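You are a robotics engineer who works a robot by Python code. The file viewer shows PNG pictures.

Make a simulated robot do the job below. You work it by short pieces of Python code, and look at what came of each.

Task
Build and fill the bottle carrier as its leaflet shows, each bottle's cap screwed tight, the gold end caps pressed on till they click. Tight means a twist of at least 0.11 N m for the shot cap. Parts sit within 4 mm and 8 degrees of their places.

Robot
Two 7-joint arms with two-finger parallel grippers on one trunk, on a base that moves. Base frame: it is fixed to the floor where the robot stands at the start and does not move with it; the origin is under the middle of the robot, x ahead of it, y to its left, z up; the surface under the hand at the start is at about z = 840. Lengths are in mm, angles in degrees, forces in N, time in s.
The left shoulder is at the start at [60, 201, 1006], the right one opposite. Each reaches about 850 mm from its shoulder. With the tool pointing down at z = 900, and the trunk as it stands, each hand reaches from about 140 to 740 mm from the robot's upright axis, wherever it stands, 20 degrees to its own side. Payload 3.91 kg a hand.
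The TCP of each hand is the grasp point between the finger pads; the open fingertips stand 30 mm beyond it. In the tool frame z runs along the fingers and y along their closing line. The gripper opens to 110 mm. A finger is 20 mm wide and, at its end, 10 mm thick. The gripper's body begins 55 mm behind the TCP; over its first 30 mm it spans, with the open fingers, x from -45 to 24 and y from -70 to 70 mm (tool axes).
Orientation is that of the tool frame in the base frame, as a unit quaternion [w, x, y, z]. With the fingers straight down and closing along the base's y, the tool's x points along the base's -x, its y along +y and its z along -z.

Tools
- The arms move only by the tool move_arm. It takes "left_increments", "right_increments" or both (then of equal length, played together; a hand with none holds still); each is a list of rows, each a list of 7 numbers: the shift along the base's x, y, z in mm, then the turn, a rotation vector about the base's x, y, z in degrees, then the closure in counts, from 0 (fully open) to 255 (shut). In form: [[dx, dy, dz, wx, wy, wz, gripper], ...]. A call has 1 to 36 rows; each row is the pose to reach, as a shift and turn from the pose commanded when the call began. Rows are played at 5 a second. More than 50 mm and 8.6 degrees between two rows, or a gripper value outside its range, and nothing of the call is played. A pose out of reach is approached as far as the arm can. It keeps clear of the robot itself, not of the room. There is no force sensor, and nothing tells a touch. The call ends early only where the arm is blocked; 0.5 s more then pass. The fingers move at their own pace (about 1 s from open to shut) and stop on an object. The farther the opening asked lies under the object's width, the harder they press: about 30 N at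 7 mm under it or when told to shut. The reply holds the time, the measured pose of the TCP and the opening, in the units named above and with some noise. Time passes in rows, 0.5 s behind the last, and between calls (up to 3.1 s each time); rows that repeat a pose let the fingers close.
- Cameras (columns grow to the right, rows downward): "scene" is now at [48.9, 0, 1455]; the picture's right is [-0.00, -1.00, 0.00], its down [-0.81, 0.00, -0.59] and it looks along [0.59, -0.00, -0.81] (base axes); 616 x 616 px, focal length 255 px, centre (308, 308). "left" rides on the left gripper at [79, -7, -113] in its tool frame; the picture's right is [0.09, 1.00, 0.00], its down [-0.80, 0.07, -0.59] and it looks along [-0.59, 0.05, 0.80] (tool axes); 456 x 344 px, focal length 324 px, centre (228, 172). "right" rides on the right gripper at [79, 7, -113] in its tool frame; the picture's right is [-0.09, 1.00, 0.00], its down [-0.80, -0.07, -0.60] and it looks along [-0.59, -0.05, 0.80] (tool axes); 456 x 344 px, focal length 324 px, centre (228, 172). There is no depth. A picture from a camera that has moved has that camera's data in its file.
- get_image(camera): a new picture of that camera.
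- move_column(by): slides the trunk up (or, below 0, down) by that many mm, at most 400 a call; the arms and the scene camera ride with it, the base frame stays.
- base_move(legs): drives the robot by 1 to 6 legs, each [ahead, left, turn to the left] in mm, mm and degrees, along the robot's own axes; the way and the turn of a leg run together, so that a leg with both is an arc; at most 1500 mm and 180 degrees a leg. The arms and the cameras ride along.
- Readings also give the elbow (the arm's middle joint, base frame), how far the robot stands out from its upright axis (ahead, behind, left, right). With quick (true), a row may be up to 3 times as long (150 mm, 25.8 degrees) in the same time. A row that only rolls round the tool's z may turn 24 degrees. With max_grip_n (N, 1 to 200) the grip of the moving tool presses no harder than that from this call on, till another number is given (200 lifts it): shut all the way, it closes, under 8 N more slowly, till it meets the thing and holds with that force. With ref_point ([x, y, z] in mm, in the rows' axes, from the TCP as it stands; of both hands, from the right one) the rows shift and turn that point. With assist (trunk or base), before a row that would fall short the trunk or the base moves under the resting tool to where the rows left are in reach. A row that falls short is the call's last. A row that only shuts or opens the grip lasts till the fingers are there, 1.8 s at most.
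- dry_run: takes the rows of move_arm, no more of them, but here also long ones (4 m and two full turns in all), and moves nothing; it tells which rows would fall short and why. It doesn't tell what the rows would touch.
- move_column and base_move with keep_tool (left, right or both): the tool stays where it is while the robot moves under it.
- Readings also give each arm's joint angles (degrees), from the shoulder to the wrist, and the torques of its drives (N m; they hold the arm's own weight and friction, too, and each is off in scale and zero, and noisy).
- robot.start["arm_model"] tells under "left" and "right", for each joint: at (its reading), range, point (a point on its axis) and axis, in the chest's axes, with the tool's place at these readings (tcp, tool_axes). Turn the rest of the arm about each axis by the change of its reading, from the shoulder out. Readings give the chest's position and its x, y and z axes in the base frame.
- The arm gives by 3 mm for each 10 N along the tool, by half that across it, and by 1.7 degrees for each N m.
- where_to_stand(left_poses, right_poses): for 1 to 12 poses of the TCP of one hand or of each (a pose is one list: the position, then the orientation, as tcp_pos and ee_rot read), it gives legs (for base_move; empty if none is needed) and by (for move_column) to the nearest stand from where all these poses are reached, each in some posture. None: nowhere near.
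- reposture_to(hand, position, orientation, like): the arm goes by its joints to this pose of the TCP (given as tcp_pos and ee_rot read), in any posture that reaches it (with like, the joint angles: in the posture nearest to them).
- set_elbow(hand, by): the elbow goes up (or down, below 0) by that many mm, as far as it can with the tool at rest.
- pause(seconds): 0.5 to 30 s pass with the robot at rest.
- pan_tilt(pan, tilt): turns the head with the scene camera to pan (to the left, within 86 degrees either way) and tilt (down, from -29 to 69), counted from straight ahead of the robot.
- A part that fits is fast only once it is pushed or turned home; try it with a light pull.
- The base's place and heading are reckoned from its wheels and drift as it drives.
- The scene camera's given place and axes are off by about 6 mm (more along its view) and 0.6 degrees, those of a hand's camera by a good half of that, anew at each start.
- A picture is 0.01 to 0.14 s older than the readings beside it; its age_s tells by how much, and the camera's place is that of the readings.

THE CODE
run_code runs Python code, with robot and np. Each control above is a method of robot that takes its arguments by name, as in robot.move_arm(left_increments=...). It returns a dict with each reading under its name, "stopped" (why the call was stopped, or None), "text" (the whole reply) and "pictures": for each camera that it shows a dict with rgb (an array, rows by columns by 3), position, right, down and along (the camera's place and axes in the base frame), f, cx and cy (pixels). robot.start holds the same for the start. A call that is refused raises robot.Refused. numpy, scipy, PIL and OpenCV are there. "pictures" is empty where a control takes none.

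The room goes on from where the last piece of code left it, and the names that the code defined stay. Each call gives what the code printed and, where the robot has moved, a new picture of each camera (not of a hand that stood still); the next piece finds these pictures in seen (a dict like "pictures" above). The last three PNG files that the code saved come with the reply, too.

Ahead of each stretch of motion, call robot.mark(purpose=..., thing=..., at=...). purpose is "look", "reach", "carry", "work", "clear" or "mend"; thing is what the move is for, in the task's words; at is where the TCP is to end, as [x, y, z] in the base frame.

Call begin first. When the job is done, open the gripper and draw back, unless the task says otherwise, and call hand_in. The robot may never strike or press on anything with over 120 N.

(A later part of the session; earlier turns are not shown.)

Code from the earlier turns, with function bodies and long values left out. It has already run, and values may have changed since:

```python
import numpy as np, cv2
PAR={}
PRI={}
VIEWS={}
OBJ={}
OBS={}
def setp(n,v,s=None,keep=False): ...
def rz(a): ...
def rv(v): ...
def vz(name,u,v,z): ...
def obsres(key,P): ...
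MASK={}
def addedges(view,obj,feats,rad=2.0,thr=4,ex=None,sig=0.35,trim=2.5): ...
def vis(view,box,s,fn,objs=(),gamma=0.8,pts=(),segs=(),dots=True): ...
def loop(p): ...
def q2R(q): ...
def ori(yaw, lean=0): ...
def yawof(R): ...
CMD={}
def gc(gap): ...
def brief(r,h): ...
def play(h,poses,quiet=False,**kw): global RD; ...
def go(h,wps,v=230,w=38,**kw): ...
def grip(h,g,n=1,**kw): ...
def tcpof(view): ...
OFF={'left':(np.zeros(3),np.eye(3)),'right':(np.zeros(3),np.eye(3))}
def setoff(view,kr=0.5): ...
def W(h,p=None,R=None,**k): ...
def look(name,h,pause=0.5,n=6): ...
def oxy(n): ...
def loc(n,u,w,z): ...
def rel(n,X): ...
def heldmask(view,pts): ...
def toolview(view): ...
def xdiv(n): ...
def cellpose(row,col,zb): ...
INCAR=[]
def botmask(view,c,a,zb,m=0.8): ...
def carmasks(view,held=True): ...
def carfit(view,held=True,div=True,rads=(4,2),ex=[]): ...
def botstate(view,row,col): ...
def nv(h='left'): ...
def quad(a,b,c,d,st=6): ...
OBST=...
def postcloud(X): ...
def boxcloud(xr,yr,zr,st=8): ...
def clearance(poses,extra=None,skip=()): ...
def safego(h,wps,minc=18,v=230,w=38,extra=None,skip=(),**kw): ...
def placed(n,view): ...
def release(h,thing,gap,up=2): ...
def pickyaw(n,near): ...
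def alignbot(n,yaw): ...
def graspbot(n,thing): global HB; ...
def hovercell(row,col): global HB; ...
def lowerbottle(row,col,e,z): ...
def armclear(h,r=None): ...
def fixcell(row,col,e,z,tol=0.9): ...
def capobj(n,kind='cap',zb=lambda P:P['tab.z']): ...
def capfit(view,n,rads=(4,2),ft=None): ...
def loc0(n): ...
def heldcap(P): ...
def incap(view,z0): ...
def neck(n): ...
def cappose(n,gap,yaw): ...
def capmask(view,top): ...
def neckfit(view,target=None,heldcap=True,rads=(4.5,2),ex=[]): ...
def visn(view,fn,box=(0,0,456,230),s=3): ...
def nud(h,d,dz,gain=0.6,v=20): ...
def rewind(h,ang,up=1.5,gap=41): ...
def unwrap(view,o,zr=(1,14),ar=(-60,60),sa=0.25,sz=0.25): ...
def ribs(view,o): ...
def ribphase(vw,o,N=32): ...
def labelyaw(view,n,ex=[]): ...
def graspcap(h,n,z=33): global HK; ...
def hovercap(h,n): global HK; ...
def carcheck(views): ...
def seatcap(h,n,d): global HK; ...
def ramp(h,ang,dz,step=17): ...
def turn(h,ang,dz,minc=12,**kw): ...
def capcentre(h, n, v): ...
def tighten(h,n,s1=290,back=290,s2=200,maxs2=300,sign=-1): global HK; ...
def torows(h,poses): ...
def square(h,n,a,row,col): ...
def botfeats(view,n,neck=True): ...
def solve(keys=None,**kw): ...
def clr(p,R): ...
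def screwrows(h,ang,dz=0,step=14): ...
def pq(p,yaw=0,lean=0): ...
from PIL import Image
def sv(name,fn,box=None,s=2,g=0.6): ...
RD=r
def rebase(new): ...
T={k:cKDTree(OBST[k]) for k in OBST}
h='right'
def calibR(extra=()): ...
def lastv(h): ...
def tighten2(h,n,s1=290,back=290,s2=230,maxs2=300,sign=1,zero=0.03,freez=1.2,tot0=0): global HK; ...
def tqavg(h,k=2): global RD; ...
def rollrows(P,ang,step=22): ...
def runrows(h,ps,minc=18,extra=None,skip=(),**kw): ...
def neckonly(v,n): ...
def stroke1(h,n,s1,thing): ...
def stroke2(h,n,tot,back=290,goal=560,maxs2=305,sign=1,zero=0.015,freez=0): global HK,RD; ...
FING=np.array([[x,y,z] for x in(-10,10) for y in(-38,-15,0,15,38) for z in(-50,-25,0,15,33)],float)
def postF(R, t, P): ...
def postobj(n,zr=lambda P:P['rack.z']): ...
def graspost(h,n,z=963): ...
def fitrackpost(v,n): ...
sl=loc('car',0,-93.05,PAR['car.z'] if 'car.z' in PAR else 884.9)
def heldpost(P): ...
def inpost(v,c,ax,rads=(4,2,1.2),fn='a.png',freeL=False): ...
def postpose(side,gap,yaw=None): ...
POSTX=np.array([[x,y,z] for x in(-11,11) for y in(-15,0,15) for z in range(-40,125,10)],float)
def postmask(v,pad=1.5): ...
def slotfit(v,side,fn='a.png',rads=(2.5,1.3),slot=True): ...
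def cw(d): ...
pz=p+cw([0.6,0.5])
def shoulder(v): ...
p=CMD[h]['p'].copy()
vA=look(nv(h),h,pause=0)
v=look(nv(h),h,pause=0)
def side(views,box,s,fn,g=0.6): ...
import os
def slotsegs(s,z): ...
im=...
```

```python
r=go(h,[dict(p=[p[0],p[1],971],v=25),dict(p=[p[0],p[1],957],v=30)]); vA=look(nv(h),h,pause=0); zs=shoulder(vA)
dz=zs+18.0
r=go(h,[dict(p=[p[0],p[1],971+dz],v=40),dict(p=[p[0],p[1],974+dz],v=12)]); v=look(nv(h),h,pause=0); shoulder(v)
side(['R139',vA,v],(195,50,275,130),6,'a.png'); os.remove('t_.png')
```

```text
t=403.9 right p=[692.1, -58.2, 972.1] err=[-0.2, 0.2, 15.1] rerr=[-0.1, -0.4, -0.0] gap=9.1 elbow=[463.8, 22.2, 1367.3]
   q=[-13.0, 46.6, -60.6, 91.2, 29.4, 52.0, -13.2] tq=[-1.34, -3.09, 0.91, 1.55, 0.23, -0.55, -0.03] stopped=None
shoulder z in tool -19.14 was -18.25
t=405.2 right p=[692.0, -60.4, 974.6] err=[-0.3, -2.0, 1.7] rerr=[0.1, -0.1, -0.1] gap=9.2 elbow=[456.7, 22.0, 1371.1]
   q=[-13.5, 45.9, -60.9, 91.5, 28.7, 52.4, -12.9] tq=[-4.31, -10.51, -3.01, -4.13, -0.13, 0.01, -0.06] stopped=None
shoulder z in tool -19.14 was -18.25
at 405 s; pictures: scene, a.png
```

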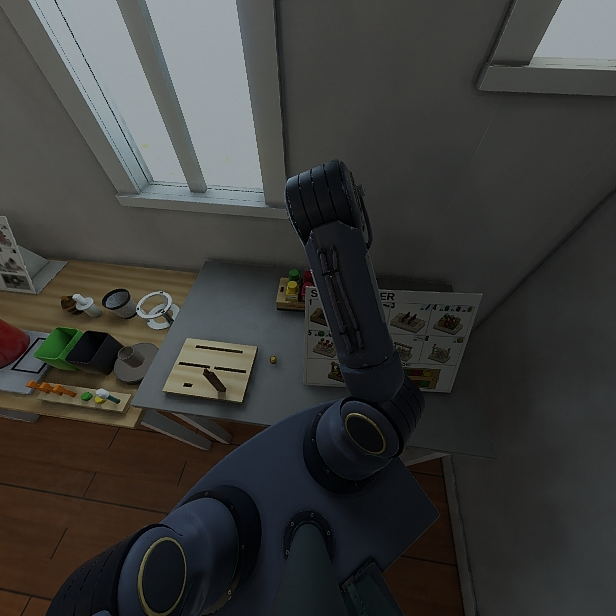

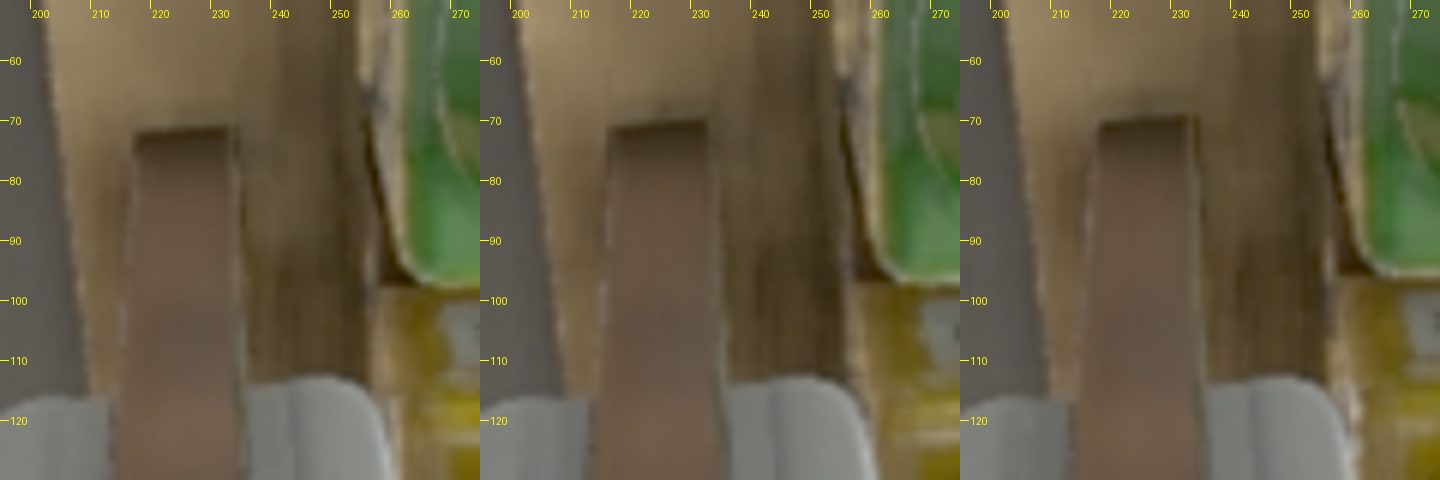

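```python
r=go(h,[dict(p=[p[0],p[1],968.5],v=20)],quiet=True)
p0=release(h,'post',24,up=1.0)
def addpost(name,side):
    OBST[name]=np.array([loc('car',u,side*PAR['car.s'],z) for z in range(886,1011,4) for u in((-11,0,11) if z<992 else (0,))])
F=OBJ['q1'](PAR); pp=np.r_[F['c'][:2],1045.]; ya=PAR['q1.a']-90; y0=yawof(CMD[h]['R'])
robot.mark(purpose="reach",thing="post",at=[float(pp[0]),float(pp[1]),963])
r=go(h,[dict(p=p0+[0,0,30],v=120),dict(p=p0+[0,0,85],v=200)],quiet=True)
vR=look(nv(h),h,pause=0); addpost('pR',-1)
wps=[W(h,[672,20,1075],ori(-22)),W(h,[600,170,1080],ori(-52)),W(h,[440,272,1068],ori(-90),g=gc(36)),W(h,pp,ori(ya))]
r=safego(h,wps,w=41,minc=8,extra=FING*[1,0.6,1],skip=('p1',)); armclear(h)
v=look(nv(h),h); vis(v,(170,0,290,150),7,'a.png',['q1','rack']); vis(vR,(170,0,290,150),7,'b.png',['car'])
```

```text
clearance {'leaf': (44, 4), 'wall': (120, 0), 'sill': (112, 2), 'side': (607, 0), 'pR': (15, 0)}
t=411.9 right p=[378.4, 292.9, 1038.2] err=[0.6, 1.0, -1.5] rerr=[-0.3, -0.0, -0.2] gap=36.4 elbow=[101.2, 167.3, 1325.7]
   q=[-89.8, 74.5, -80.7, 102.9, 56.0, 75.2, 124.3] tq=[-2.22, -10.95, -5.22, -3.21, 0.07, -0.04, -0.06] stopped=None
arm axis to leaflet: upper 263.0 fore 326.0
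at 412 s; pictures: scene, right, a.png, b.png
```

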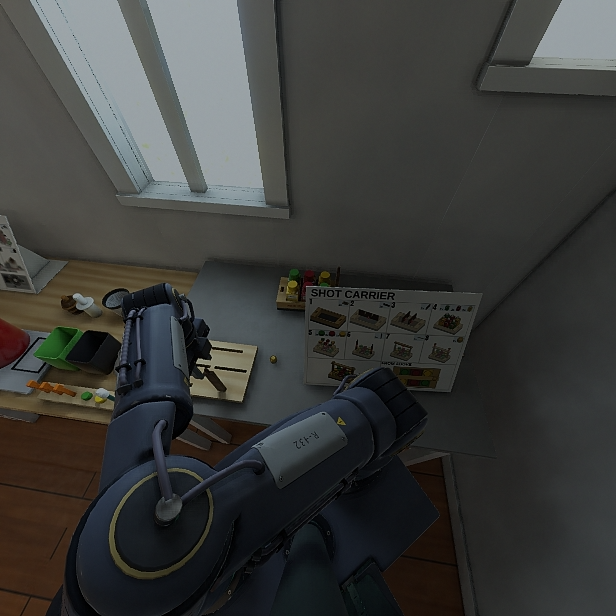

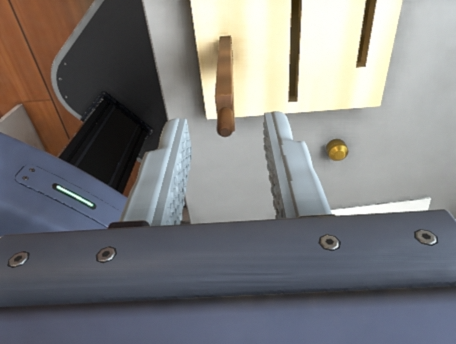

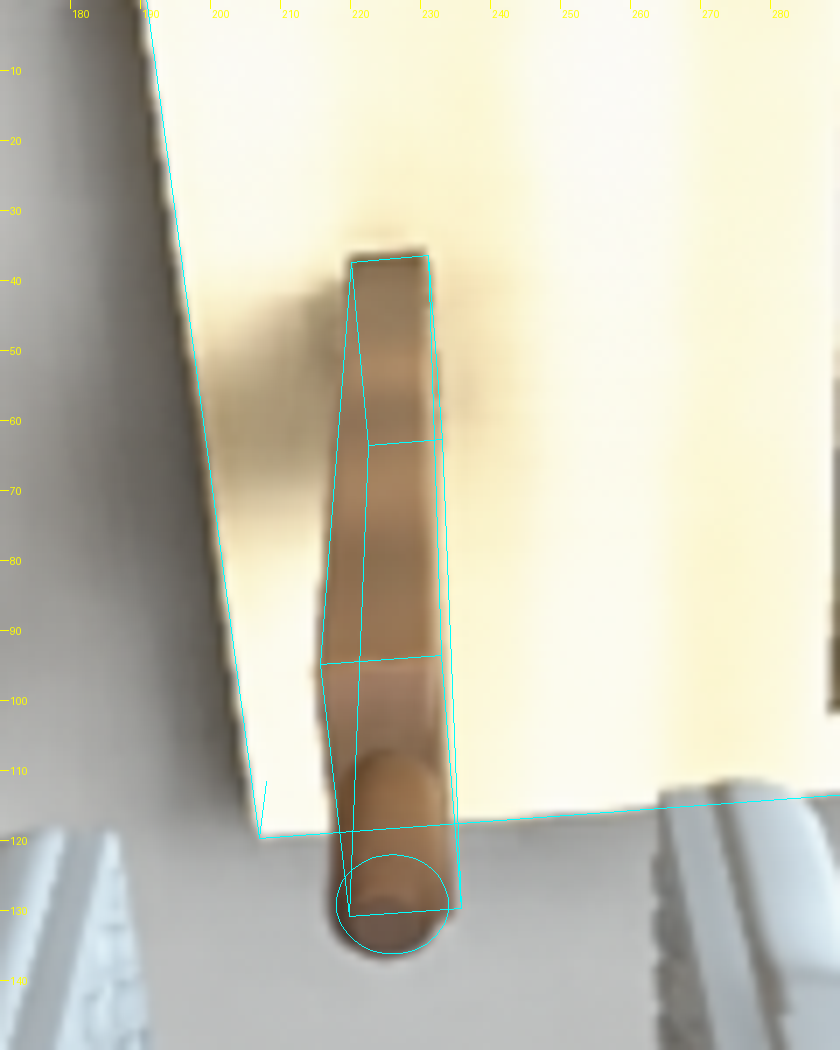

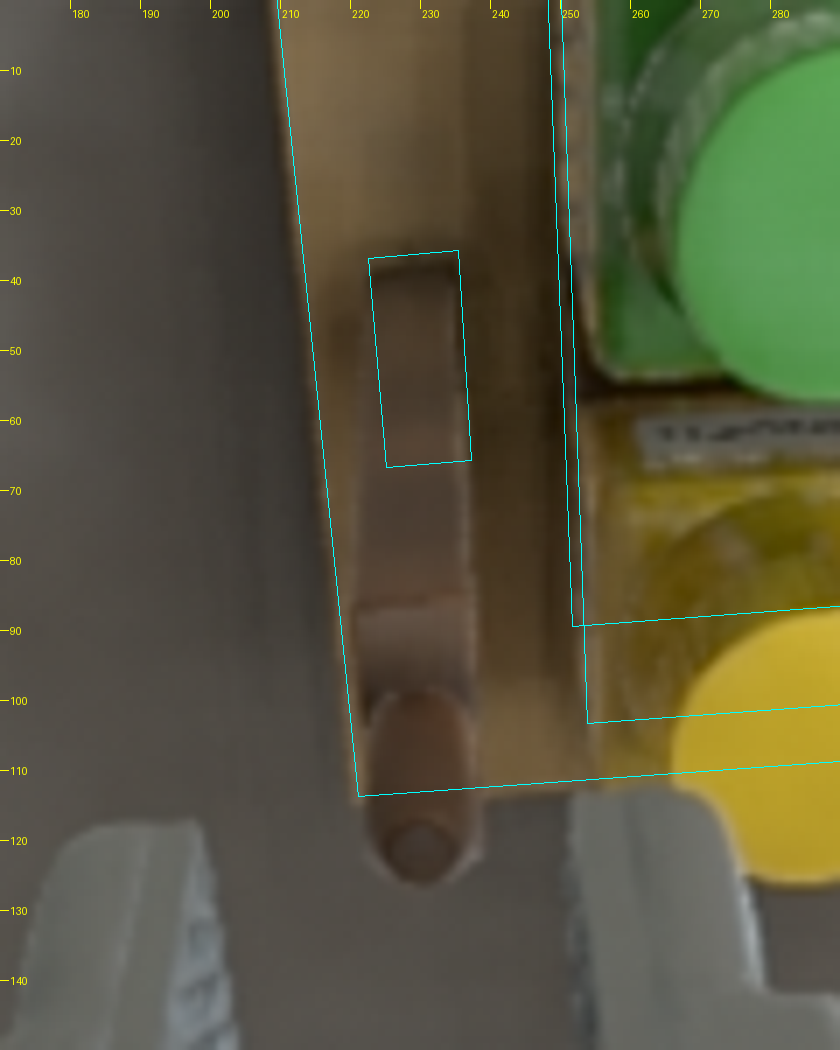

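```python
n='q1'
for rad in(2,1.2):
    addedges(v,n,[('tFL','rFL'),('tBL','rBL'),('tFL','tBL'),('rFL','rBL'),[('tFL','tFR'),0,0.5]],rad=rad,thr=1.5)
    addedges(v,'rack',[('tFL','tFR'),('tFR','tBR'),('tBR','tBL')],rad=rad+1,thr=3,ex=[heldmask(v,[OBJ['q1'](PAR)[k] for k in('tFL','tBR','tFR','tBL','rFL','rBL','pc')])])
    ks=[k for k in OBS if k[1]==n or k==(v,'rack','e')]
    solve(ks,free=lambda m:m.startswith((n+'.',f'v.{v}.')),it=6,verbose=False)
print({k:round(float(PAR[k]),2) for k in PAR if k.startswith(n+'.')}); setoff(v); vis(v,(170,0,290,150),5,'b.png',['q1','rack'])
v,tg=graspost(h,n)
for rad in(3,1.5):
    addedges(v,n,[('tFL','rFL'),('tBL','rBL'),('rFL','rBL'),('tFL','tBL')],rad=rad,thr=1.5)
    addedges(v,'rack',[('tFL','tFR'),('tFR','tBR'),('tBR','tBL')],rad=rad+1,thr=3,ex=[heldmask(v,[OBJ['q1'](PAR)[k] for k in('tFL','tBR','tFR','tBL','rFL','rBL','pc')])])
    solve([k for k in OBS if k[0]==v],free=lambda m:m.startswith(f'v.{v}.'),it=5,verbose=False)
setoff(v); e=(tcpof(v)[0]-tg)@rz(PAR[n+'.a']); print(e)
assert np.abs(e[:2]).max()<2.2
r=grip(h,255); v=look(nv(h),h,pause=0)
c_,ax_=fitrackpost(v,n); vis(v,(170,20,290,230),5,'a.png',[n,'rack'])
```

```text
{'q1.x': 376.85, 'q1.y': 290.13, 'q1.z': 982.03, 'q1.a': -10.06, 'q1.lu': -0.01, 'q1.lw': 0.04}
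R145 tcp [ 378.1  292.1 1039. ] yaw -99.88 cmd-act [-0.3  -0.2   0.76] [0.22 0.16 0.15]
R146 tcp [376.4 290.  964. ] yaw -99.92 cmd-act [ 0.13 -0.02 -0.25] [ 0.24  0.05 -0.07]
[-0.4  -0.26  1.01]
t=414.7 right p=[376.9, 290.0, 965.1] err=[0.4, -0.0, 1.3] rerr=[-0.2, 0.0, 0.0] gap=9.3 elbow=[113.2, 188.0, 1297.2]
   q=[-87.0, 80.2, -72.8, 107.0, 64.4, 66.1, 119.9] tq=[-2.3, -10.79, -5.51, -2.63, 0.05, 0.12, -0.01] stopped=None
R147 tcp [376.6 290.3 964.9] yaw -99.95 cmd-act [-0.08 -0.25 -1.1 ] [ 0.22  0.04 -0.03]
shoulder in tool [ -0.32  -0.62 -17.2 ] axis [-0.35 -0.36] {'q1.x': 376.63, 'q1.y': 290.37, 'q1.z': 982.06, 'q1.a': -10.0, 'q1.lu': -0.27, 'q1.lw': -0.17}
at 415 s; pictures: scene, right, b.png, a.png
```

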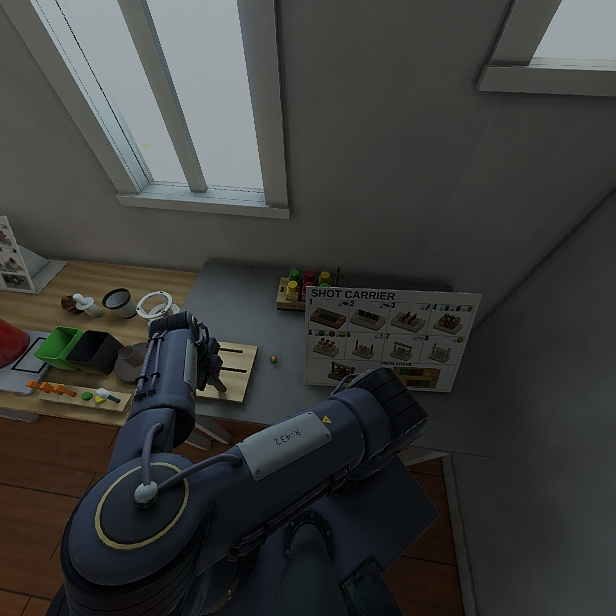

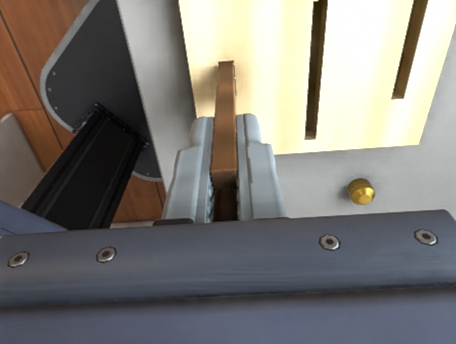

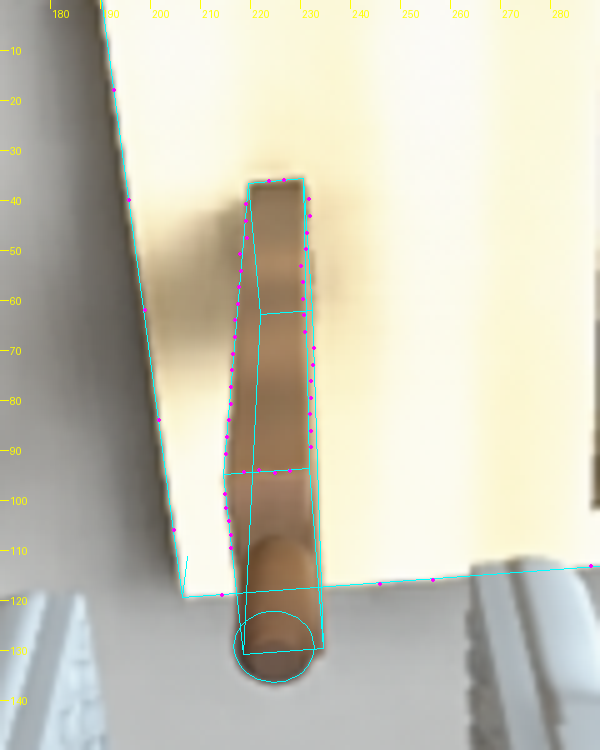

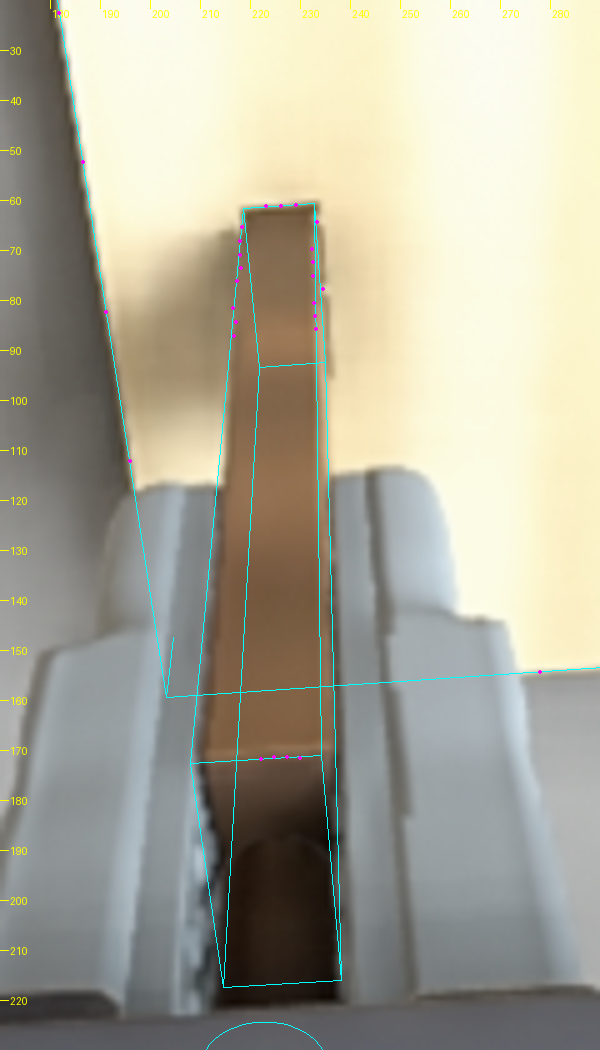

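```python
PB=np.array([-0.1,0.39,120.0]); del OBST['p1']
pe,Re=postpose(1,6); sl=loc('car',0,93.08,885.2)
robot.mark(purpose="carry",thing="post",at=[float(sl[0]),float(sl[1]),972])
p0=CMD[h]['p'].copy(); OFF[h]=(np.array([1.0,0.7,-1.0]),rv(np.array([0.05,0.1,-0.1])))
wps=[dict(p=p0+[0,0,18],v=50),dict(p=p0+[6,-1,60],v=150),W(h,[500,262,1060],ori(-68)),W(h,[650,175,1058],ori(-25)),W(h,pe+[-3,3,32],Re),W(h,pe,Re,v=70)]
r=safego(h,wps,w=41,extra=POSTX,minc=30); armclear(h)
v=look(nv(h),h); d=slotfit(v,1)
```

```text
clearance {'leaf': (85, 18), 'wall': (122, 18), 'sill': (86, 18), 'side': (779, 18), 'pR': (129, 18)}
t=419.2 right p=[714.5, 124.1, 1010.0] err=[0.1, -1.5, -0.2] rerr=[0.3, -0.3, -0.2] gap=9.3 elbow=[429.2, 111.3, 1341.5]
   q=[-28.1, 58.5, -63.0, 74.5, 33.6, 65.8, 8.9] tq=[-5.2, -11.99, -3.62, -5.6, 0.03, 0.13, 0.05] stopped=None
arm axis to leaflet: upper 240.0 fore 187.0
{'car': (12, np.float64(0.16)), 'slot': (3, np.float64(0.02))}
R148 tcp [ 712.9  124.  1009.8] yaw -7.07 cmd-act [1.58 1.66 0.38] [-0.2   0.31  0.02]
foot - slot (u,w,z) [-0.09 -0.45  4.62] lean u,w [-0.17 -0.27] yaw -0.11555004563703619
at 420 s; pictures: scene, right, a.png
```

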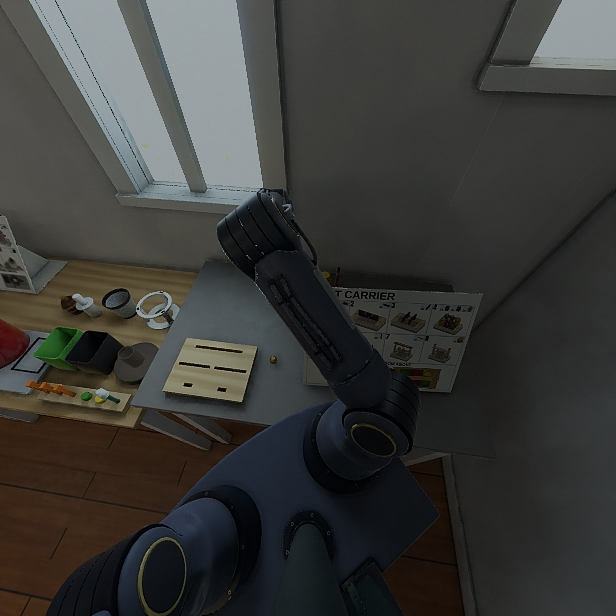

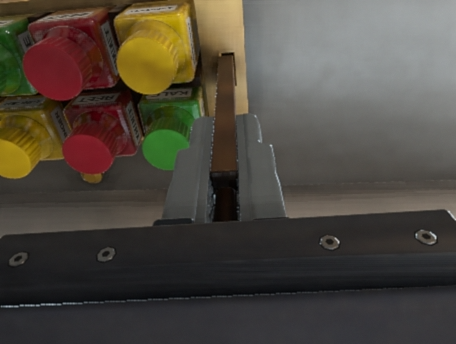

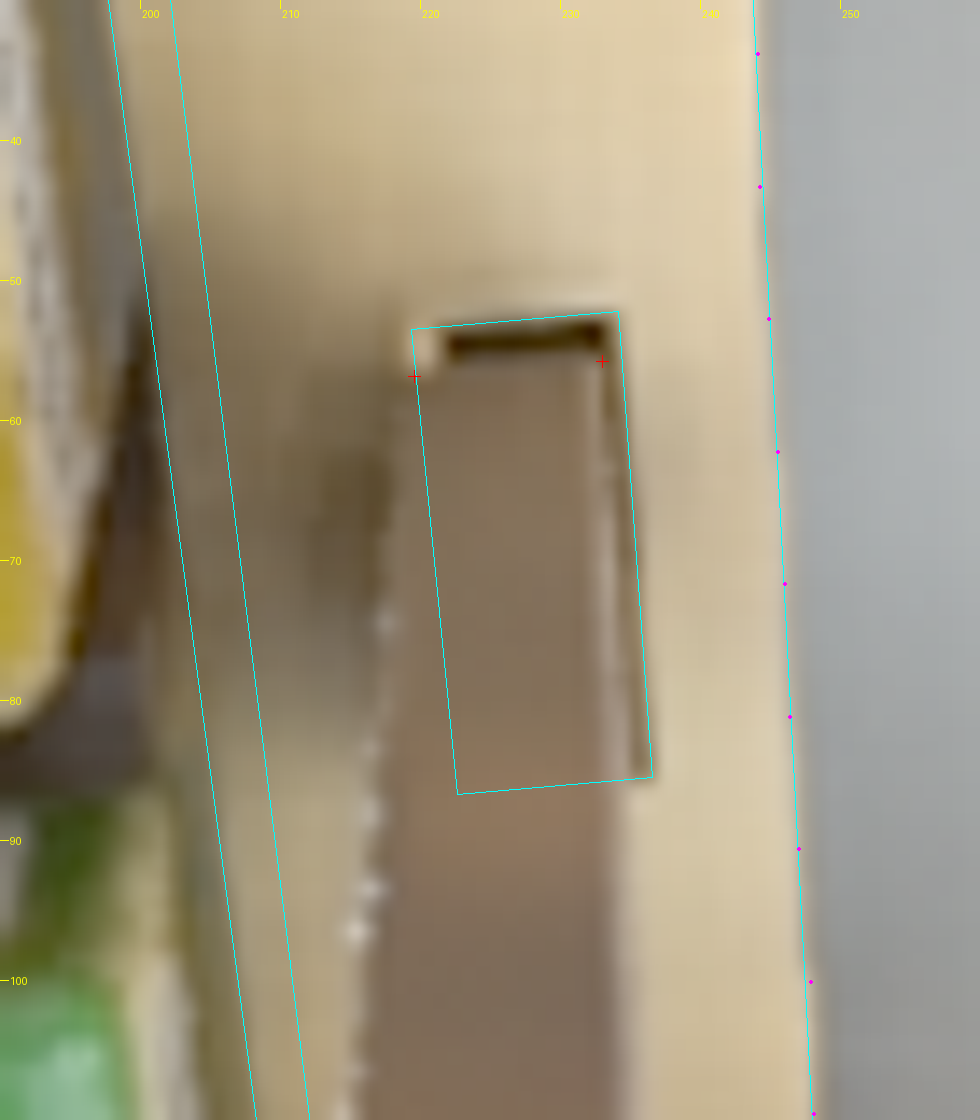

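```python
p=CMD[h]['p'].copy()
go(h,[dict(p=p+[0,0,-5]+cw([0.1,0.25]),v=14),dict(p=p+[0,0,-10]+cw([0.1,0.25]),v=9)],quiet=True)
v=look(nv(h),h,pause=0); print(brief(RD,h)); d=slotfit(v,1,slot=False)
```

```text
t=421.2 right p=[714.4, 124.4, 1001.9] err=[-0.2, -1.5, 1.7] rerr=[0.3, -0.0, -0.2] gap=9.3 elbow=[428.6, 115.7, 1339.7]
   q=[-27.5, 59.2, -62.4, 74.4, 33.8, 65.4, 8.8] tq=[-5.28, -12.16, -3.47, -5.73, 0.08, -0.04, -0.02] stopped=None
{'car': (12, np.float64(0.23))}
R149 tcp [ 715.6  124.3 1002. ] yaw -7.04 cmd-act [-1.04  1.59 -1.84] [-0.11  0.07 -0.02]
foot - slot (u,w,z) [ 2.13 -0.06 -3.16] lean u,w [ 0.05 -0.15] yaw -0.0807420490609303
at 421 s; pictures: scene, right, a.png
```

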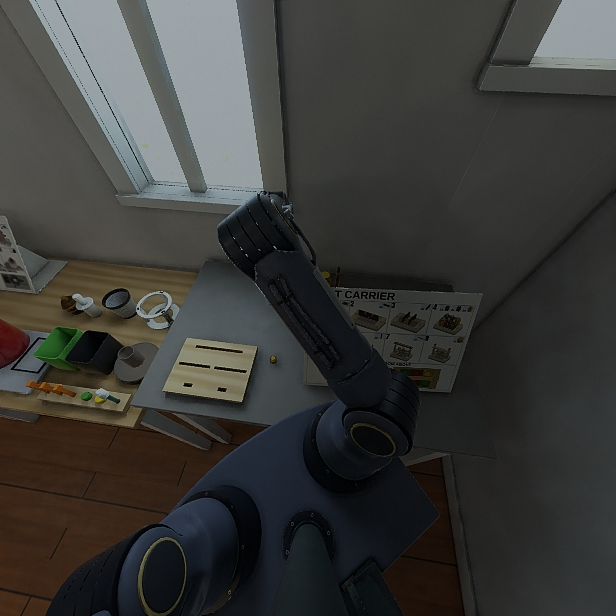

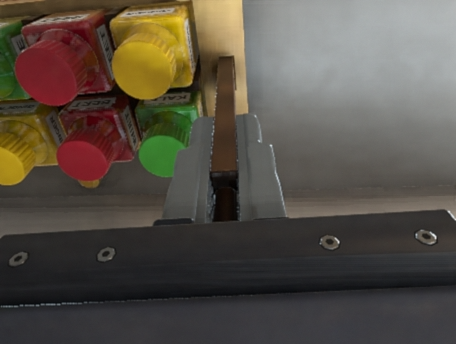

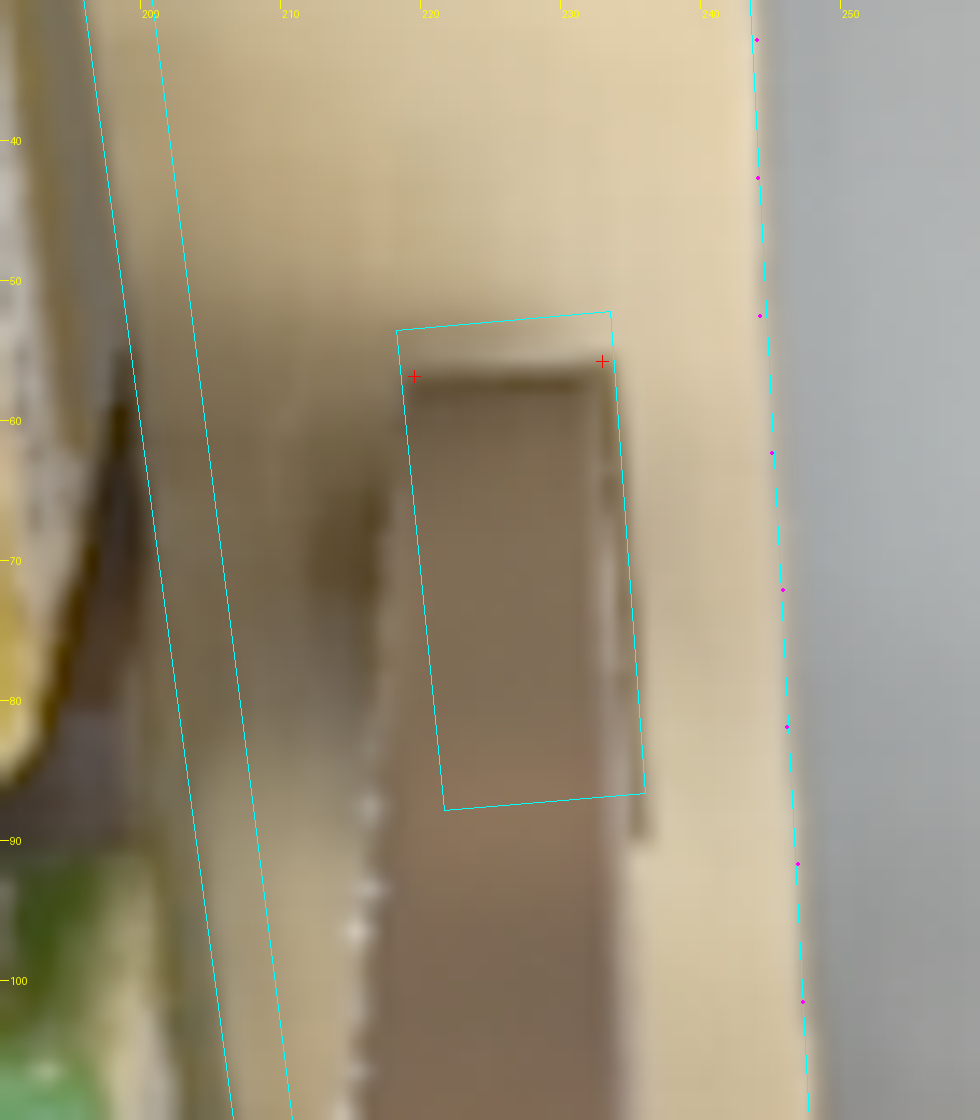

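```python
p=CMD[h]['p'].copy(); pz=p+cw([0.3,0.1])
robot.mark(purpose="work",thing="post",at=[float(sl[0]),float(sl[1]),972])
r=go(h,[dict(p=[pz[0],pz[1],p[2]-8],v=40),dict(p=[pz[0],pz[1],975],v=50),dict(p=[pz[0],pz[1],965],v=22)])
v=look(nv(h),h,pause=0); d=slotfit(v,1,slot=False); assert d[2]<-31
p0=CMD[h]['p'].copy(); robot.mark(purpose="clear",thing="post",at=[float(sl[0]),float(sl[1]),1056])
play(h,[(p0+[0,0,4],CMD[h]['R'],255),(p0+[0,0,4],CMD[h]['R'],gc(24))],quiet=True)
r=go(h,[dict(p=p0+[0,0,33],v=120),dict(p=p0+[0,0,90],v=200)],quiet=True)
vL=look(nv(h),h,pause=0); addpost('pL',1); vis(vL,(0,0,456,230),3,'b.png',['car'])
for z in(845,849,853): print(z,vz('R101',190,115.5,z),vz('R2',30,119.3,z),np.linalg.norm(vz('R101',190,115.5,z)-vz('R2',30,119.3,z)))
```

```text
t=423.0 right p=[714.2, 125.0, 973.4] err=[-0.7, -0.9, 8.4] rerr=[0.2, -0.2, -0.2] gap=9.3 elbow=[439.8, 121.2, 1325.4]
   q=[-25.7, 61.4, -60.2, 75.3, 34.9, 61.6, 8.1] tq=[-3.64, -7.89, -1.42, -1.55, 0.09, -0.4, 0.04] stopped=None
{'car': (11, np.float64(0.22))}
R150 tcp [713.  124.7 972.4] yaw -7.13 cmd-act [ 1.9   1.22 -7.43] [-0.13  0.2   0.07]
foot - slot (u,w,z) [ -0.27   0.12 -32.76] lean u,w [-0.08 -0.19] yaw -0.17111943886979475
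845 [ 474.79 -429.47  845.  ] [ 658.3  -458.17  845.  ] 185.73960443569717
849 [ 473.46 -427.94  849.  ] [ 656.49 -455.32  849.  ] 185.07234906885813
853 [ 472.12 -426.42  853.  ] [ 654.69 -452.46  853.  ] 184.41346052193947
at 425 s; pictures: scene, right, a.png, b.png
```

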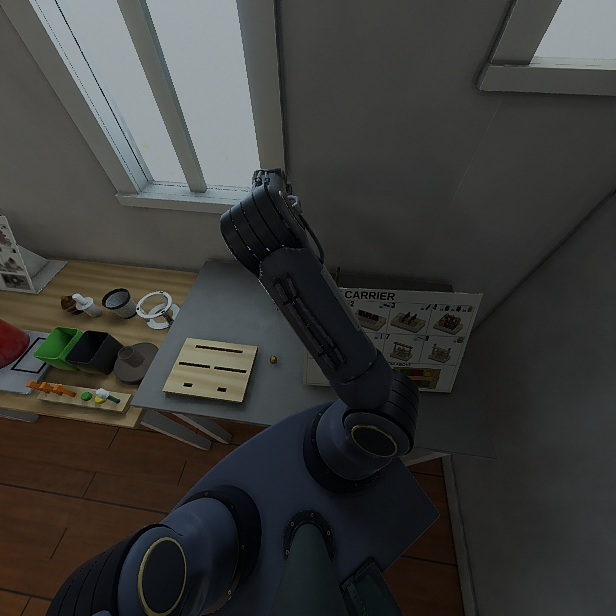

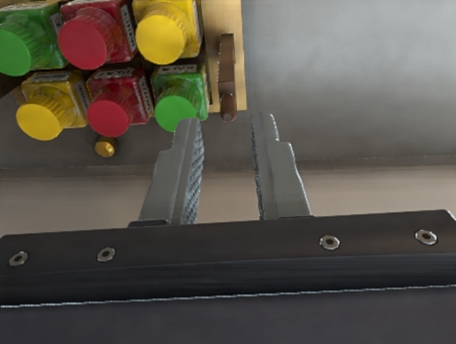

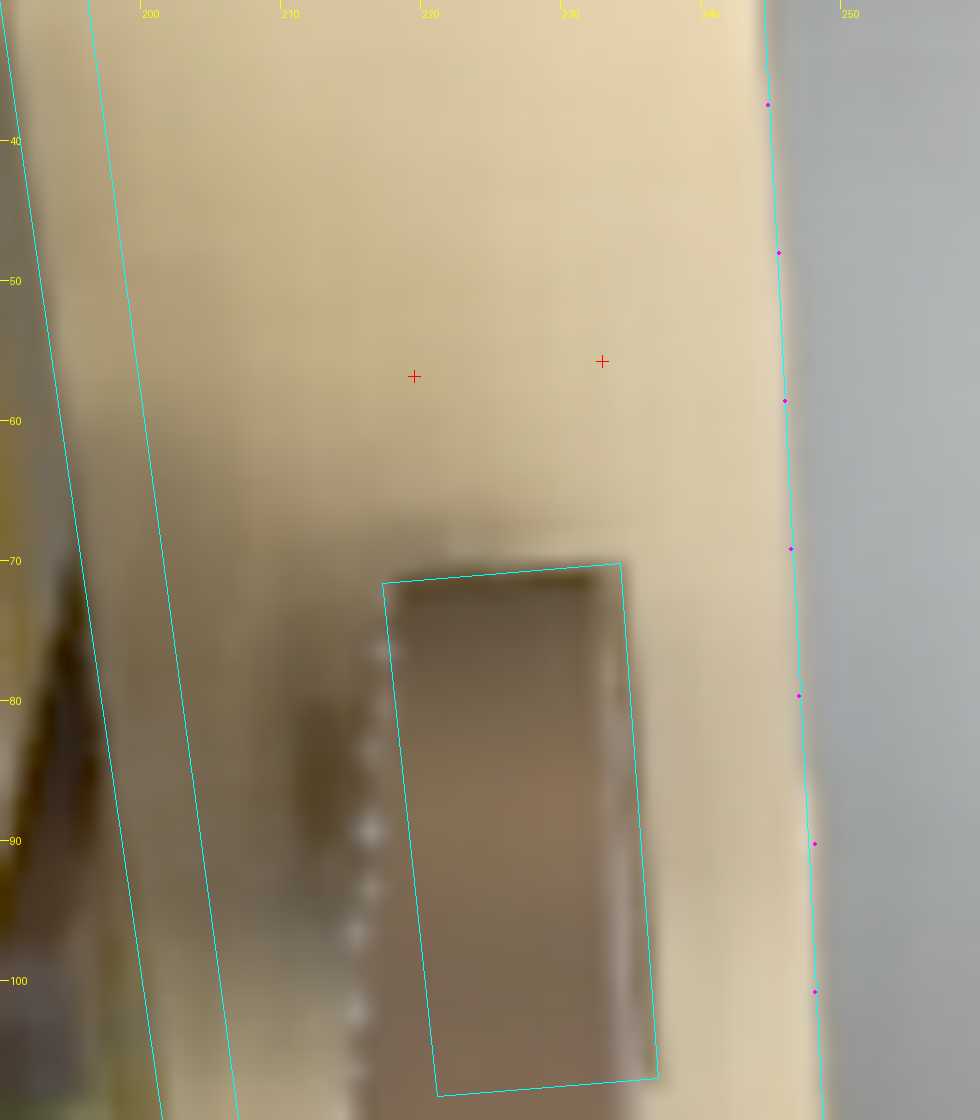

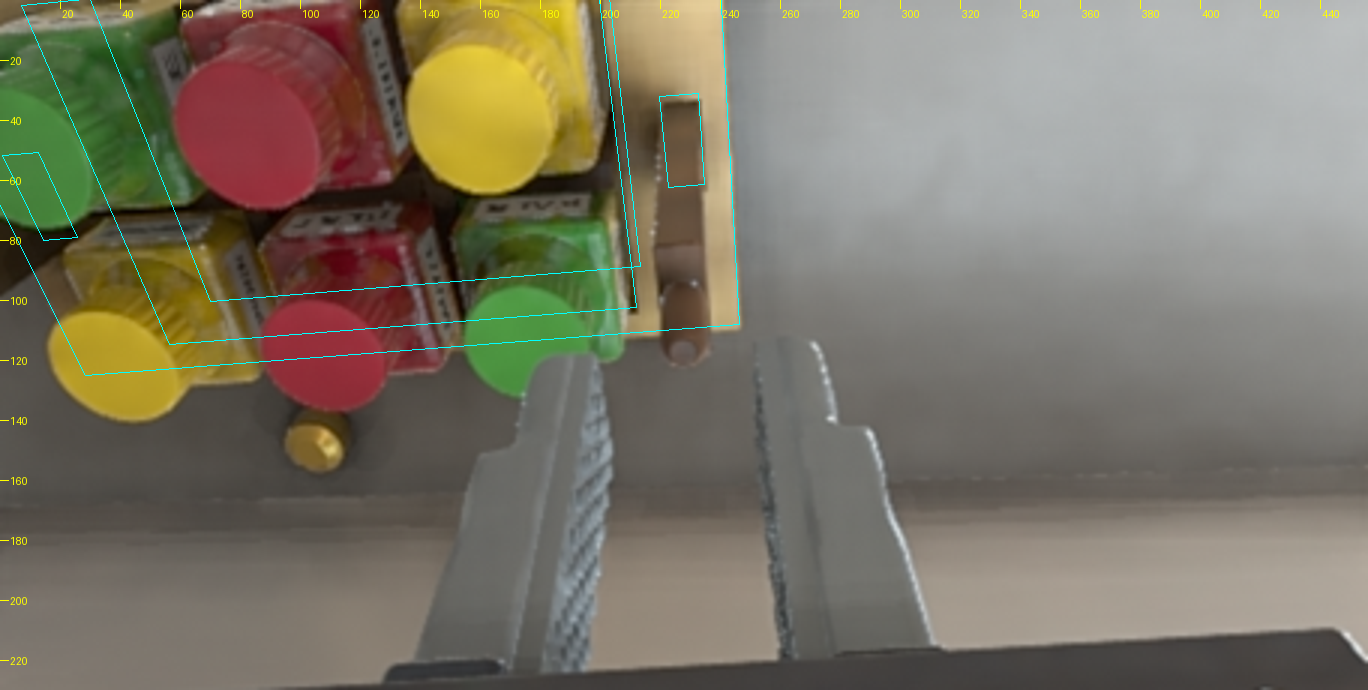

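```python
def fitcar(v,rads=(3,1.5),ex=[],fr=()):
    for rad in rads:
        bm=sum([botmask(v,oxy(n),PAR[n+'.a'],PAR['car.zb'],2.5)+[capmask(v,neck(n)+[0,0,2.5])] for n in INCAR],[])
        pm=[heldmask(v,[loc('car',u,s*PAR['car.s']+w_,z) for u in(-12,12) for w_ in(-6,6) for z in(885,1010)]) for s in(-1,1)]
        addedges(v,'car',loop('o'),rad=rad,thr=1.5,ex=bm+pm+ex)
        solve([(v,'car','e')],free=lambda m:m.startswith(f'v.{v}.'),it=5,verbose=False)
    r=obsres((v,'car','e'),PAR); print(v,'car',len(r),np.median(np.abs(r)).round(2))
for n,s,vv in(('sR',-1,vR),('sL',1,vL)):
    X=loc('car',0,s*PAR['car.s'],0); setp(n+'.x',X[0],0.6); setp(n+'.y',X[1],0.4); setp(n+'.z',990.4,0.5); setp(n+'.a',PAR['car.a']+90,1); setp(n+'.lu',0,0.6); setp(n+'.lw',0,0.8)
    postobj(n,zr=lambda P:P['car.z']); fitcar(vv)
    for rad in(3,1.5):
        addedges(vv,n,[('tFL','rFL'),('tBL','rBL'),('tFL','tBL'),('rFL','rBL'),['pin',-90,90]],rad=rad,thr=1.2)
        solve([(vv,n,'e'),(vv,'car','e')],free=lambda m:m.startswith((n+'.',f'v.{vv}.')),it=5,verbose=False)
    print(n,rel('car',OBJ[n](PAR)['pc']),{k:round(float(PAR[k]),2) for k in PAR if k.startswith(n+'.')})
    vis(vv,(200,20,260,135),8,n+'.png',[n,'car'])
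setoff(vL)
S=np.array(RD['chest position'])+np.array(RD['chest axes']).T@[58.7,-201.3,0]; print(S)
L_=[(np.linalg.norm(np.array(V['rd']['right_elbow'])-S),np.linalg.norm(np.array(V['rd']['right_elbow'])-(np.array(V['rd']['right_tcp_pos'])+[0,0,205]))) for k,V in VIEWS.items() if k[0]=='R' and int(k[1:])>102]
print(np.mean(L_,0),np.std(L_,0))
LU,LF=np.mean(L_,0)
def elbowpos(Wp,sw):
    d=Wp-S; D=np.linalg.norm(d); u=d/D; a=(D*D+LU*LU-LF*LF)/(2*D); hh=np.sqrt(max(LU*LU-a*a,0)); up=np.array([0,0,1.])-u*u[2]; up/=np.linalg.norm(up); lf=np.cross(up,u)
    return S+a*u+hh*(np.cos(np.radians(sw))*up+np.sin(np.radians(sw))*lf)
def foreclr(p,R,sw):
    Wp=p-205*R[:,2]; E=elbowpos(Wp,sw); t=np.linspace(0,1,40)[:,None]; return round(T['leaf'].query(E+(Wp-E)*t)[0].min())
def swivel(r=None):
    r=r or RD; Wp=np.array(r['right_tcp_pos'])-205*q2R(r['right_ee_rot'])[:,2]; sw=np.arange(-120,120); return sw[np.argmin([np.linalg.norm(elbowpos(Wp,s)-r['right_elbow']) for s in sw])]
print([(k,swivel(VIEWS[k]['rd'])) for k in('R105','R107','R112','R113','R114','R116','R120','R122','R125','R133','R148')])
for x in(565,590,607):
    y=-428-(x-474)*0.15
    for ln in(0,-12): print(x,ln,[(sw,foreclr(np.array([x,y,872.]),ori(171,ln),sw)) for sw in(-60,-40,-20,0,20,40)])
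```

```text
R144 car 9 0.17
sR [  -0.16  -92.36 1009.64] {'sR.x': 690.66, 'sR.y': -59.36, 'sR.z': 990.38, 'sR.a': 82.92, 'sR.lu': 0.3, 'sR.lw': -0.11}
R151 car 14 0.17
sL [   0.4    93.07 1009.62] {'sL.x': 713.78, 'sL.y': 125.63, 'sL.z': 990.36, 'sL.a': 82.24, 'sL.lu': -0.16, 'sL.lw': -0.12}
R151 tcp [ 716.8  123.9 1054.8] yaw -7.01 cmd-act [-1.89  2.01  0.19] [-0.02  0.22 -0.05]
[ 239.61  -69.86 1128.33]
[338.58 312.79] [2.24 2.18]
[('R105', np.int64(-36)), ('R107', np.int64(3)), ('R112', np.int64(12)), ('R113', np.int64(13)), ('R114', np.int64(-33)), ('R116', np.int64(7)), ('R120', np.int64(-63)), ('R122', np.int64(-4)), ('R125', np.int64(53)), ('R133', np.int64(21)), ('R148', np.int64(30))]
565 0 [(-60, 61), (-40, 56), (-20, 54), (0, 53), (20, 55), (40, 59)]
565 -12 [(-60, 58), (-40, 58), (-20, 62), (0, 69), (20, 78), (40, 82)]
590 0 [(-60, 60), (-40, 58), (-20, 60), (0, 64), (20, 70), (40, 75)]
590 -12 [(-60, 54), (-40, 59), (-20, 68), (0, 79), (20, 88), (40, 91)]
607 0 [(-60, 58), (-40, 59), (-20, 64), (0, 71), (20, 79), (40, 84)]
607 -12 [(-60, 51), (-40, 58), (-20, 71), (0, 84), (20, 93), (40, 94)]
at 425 s; pictures: sR.png, sL.png
```

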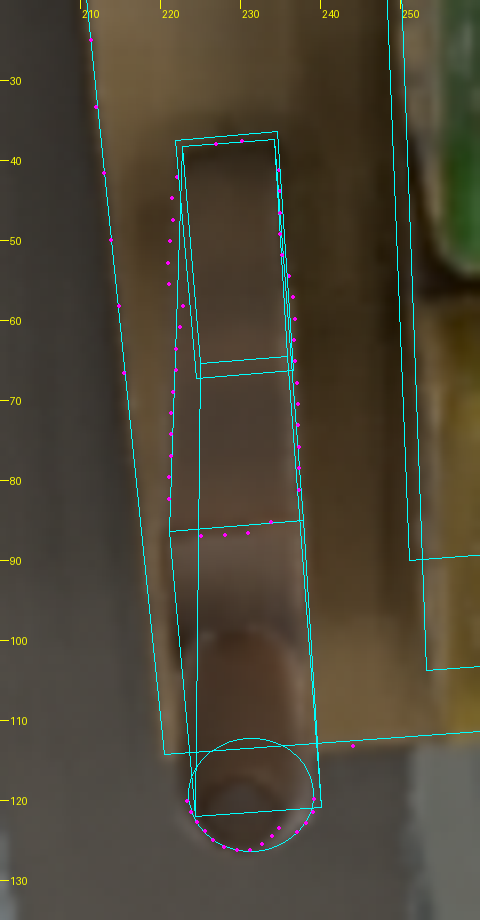

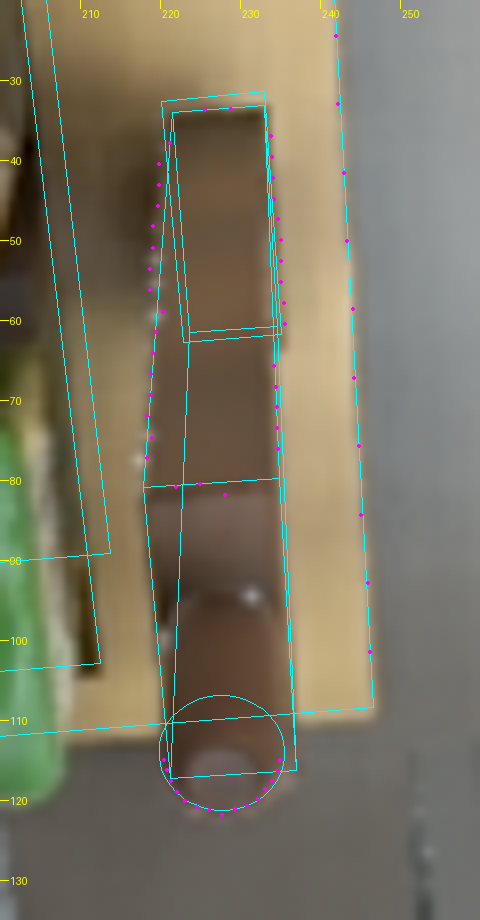

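```python
hb0=np.array([473.5,-428,849]); hb1=np.array([656.5,-455.3,849]); ub=(hb1-hb0)/np.linalg.norm(hb1-hb0); ab=np.degrees(np.arctan2(ub[1],ub[0])); print(ab)
tg=hb1-46*ub; tg[2]=871.5
OFF[h]=(np.array([0.5,0.7,-0.5]),np.eye(3))
robot.mark(purpose="reach",thing="handle bar",at=tg.tolist())
wps=[W(h,[708,60,1080],ori(-25)),W(h,[690,-110,1085],ori(-75),g=gc(55.5)),W(h,[655,-330,1050],ori(-140)),W(h,tg+22*ub+[0,4,115],ori(ab-177)),W(h,tg+16*ub+[0,0,85],ori(ab-180))]
r=safego(h,wps,w=41,minc=10,extra=FING*[1,0.75,1]); armclear(h); sw=swivel(); print('swivel',sw,'clearance at grasp',foreclr(tg,ori(ab-180),sw))
v=look(nv(h),h); vis(v,(100,0,360,230),5,'a.png',pts=[hb0,hb1])
```

```text
-8.484829774754507
clearance {'leaf': (70, 16), 'wall': (43, 20), 'sill': (73, 2), 'side': (197, 23), 'pR': (40, 6), 'pL': (18, 0)}
t=430.7 right p=[626.5, -454.2, 957.1] err=[-0.8, -4.0, 1.1] rerr=[0.0, 0.0, 0.1] gap=55.4 elbow=[550.6, -159.5, 1233.7]
   q=[38.7, 58.4, -82.6, 66.7, 63.5, 76.7, 112.8] tq=[-2.52, -13.66, -5.4, -3.39, -0.01, 0.11, 0.07] stopped=None
arm axis to leaflet: upper 113.0 fore 123.0
swivel 61 clearance at grasp 81
at 431 s; pictures: scene, right, a.png
```

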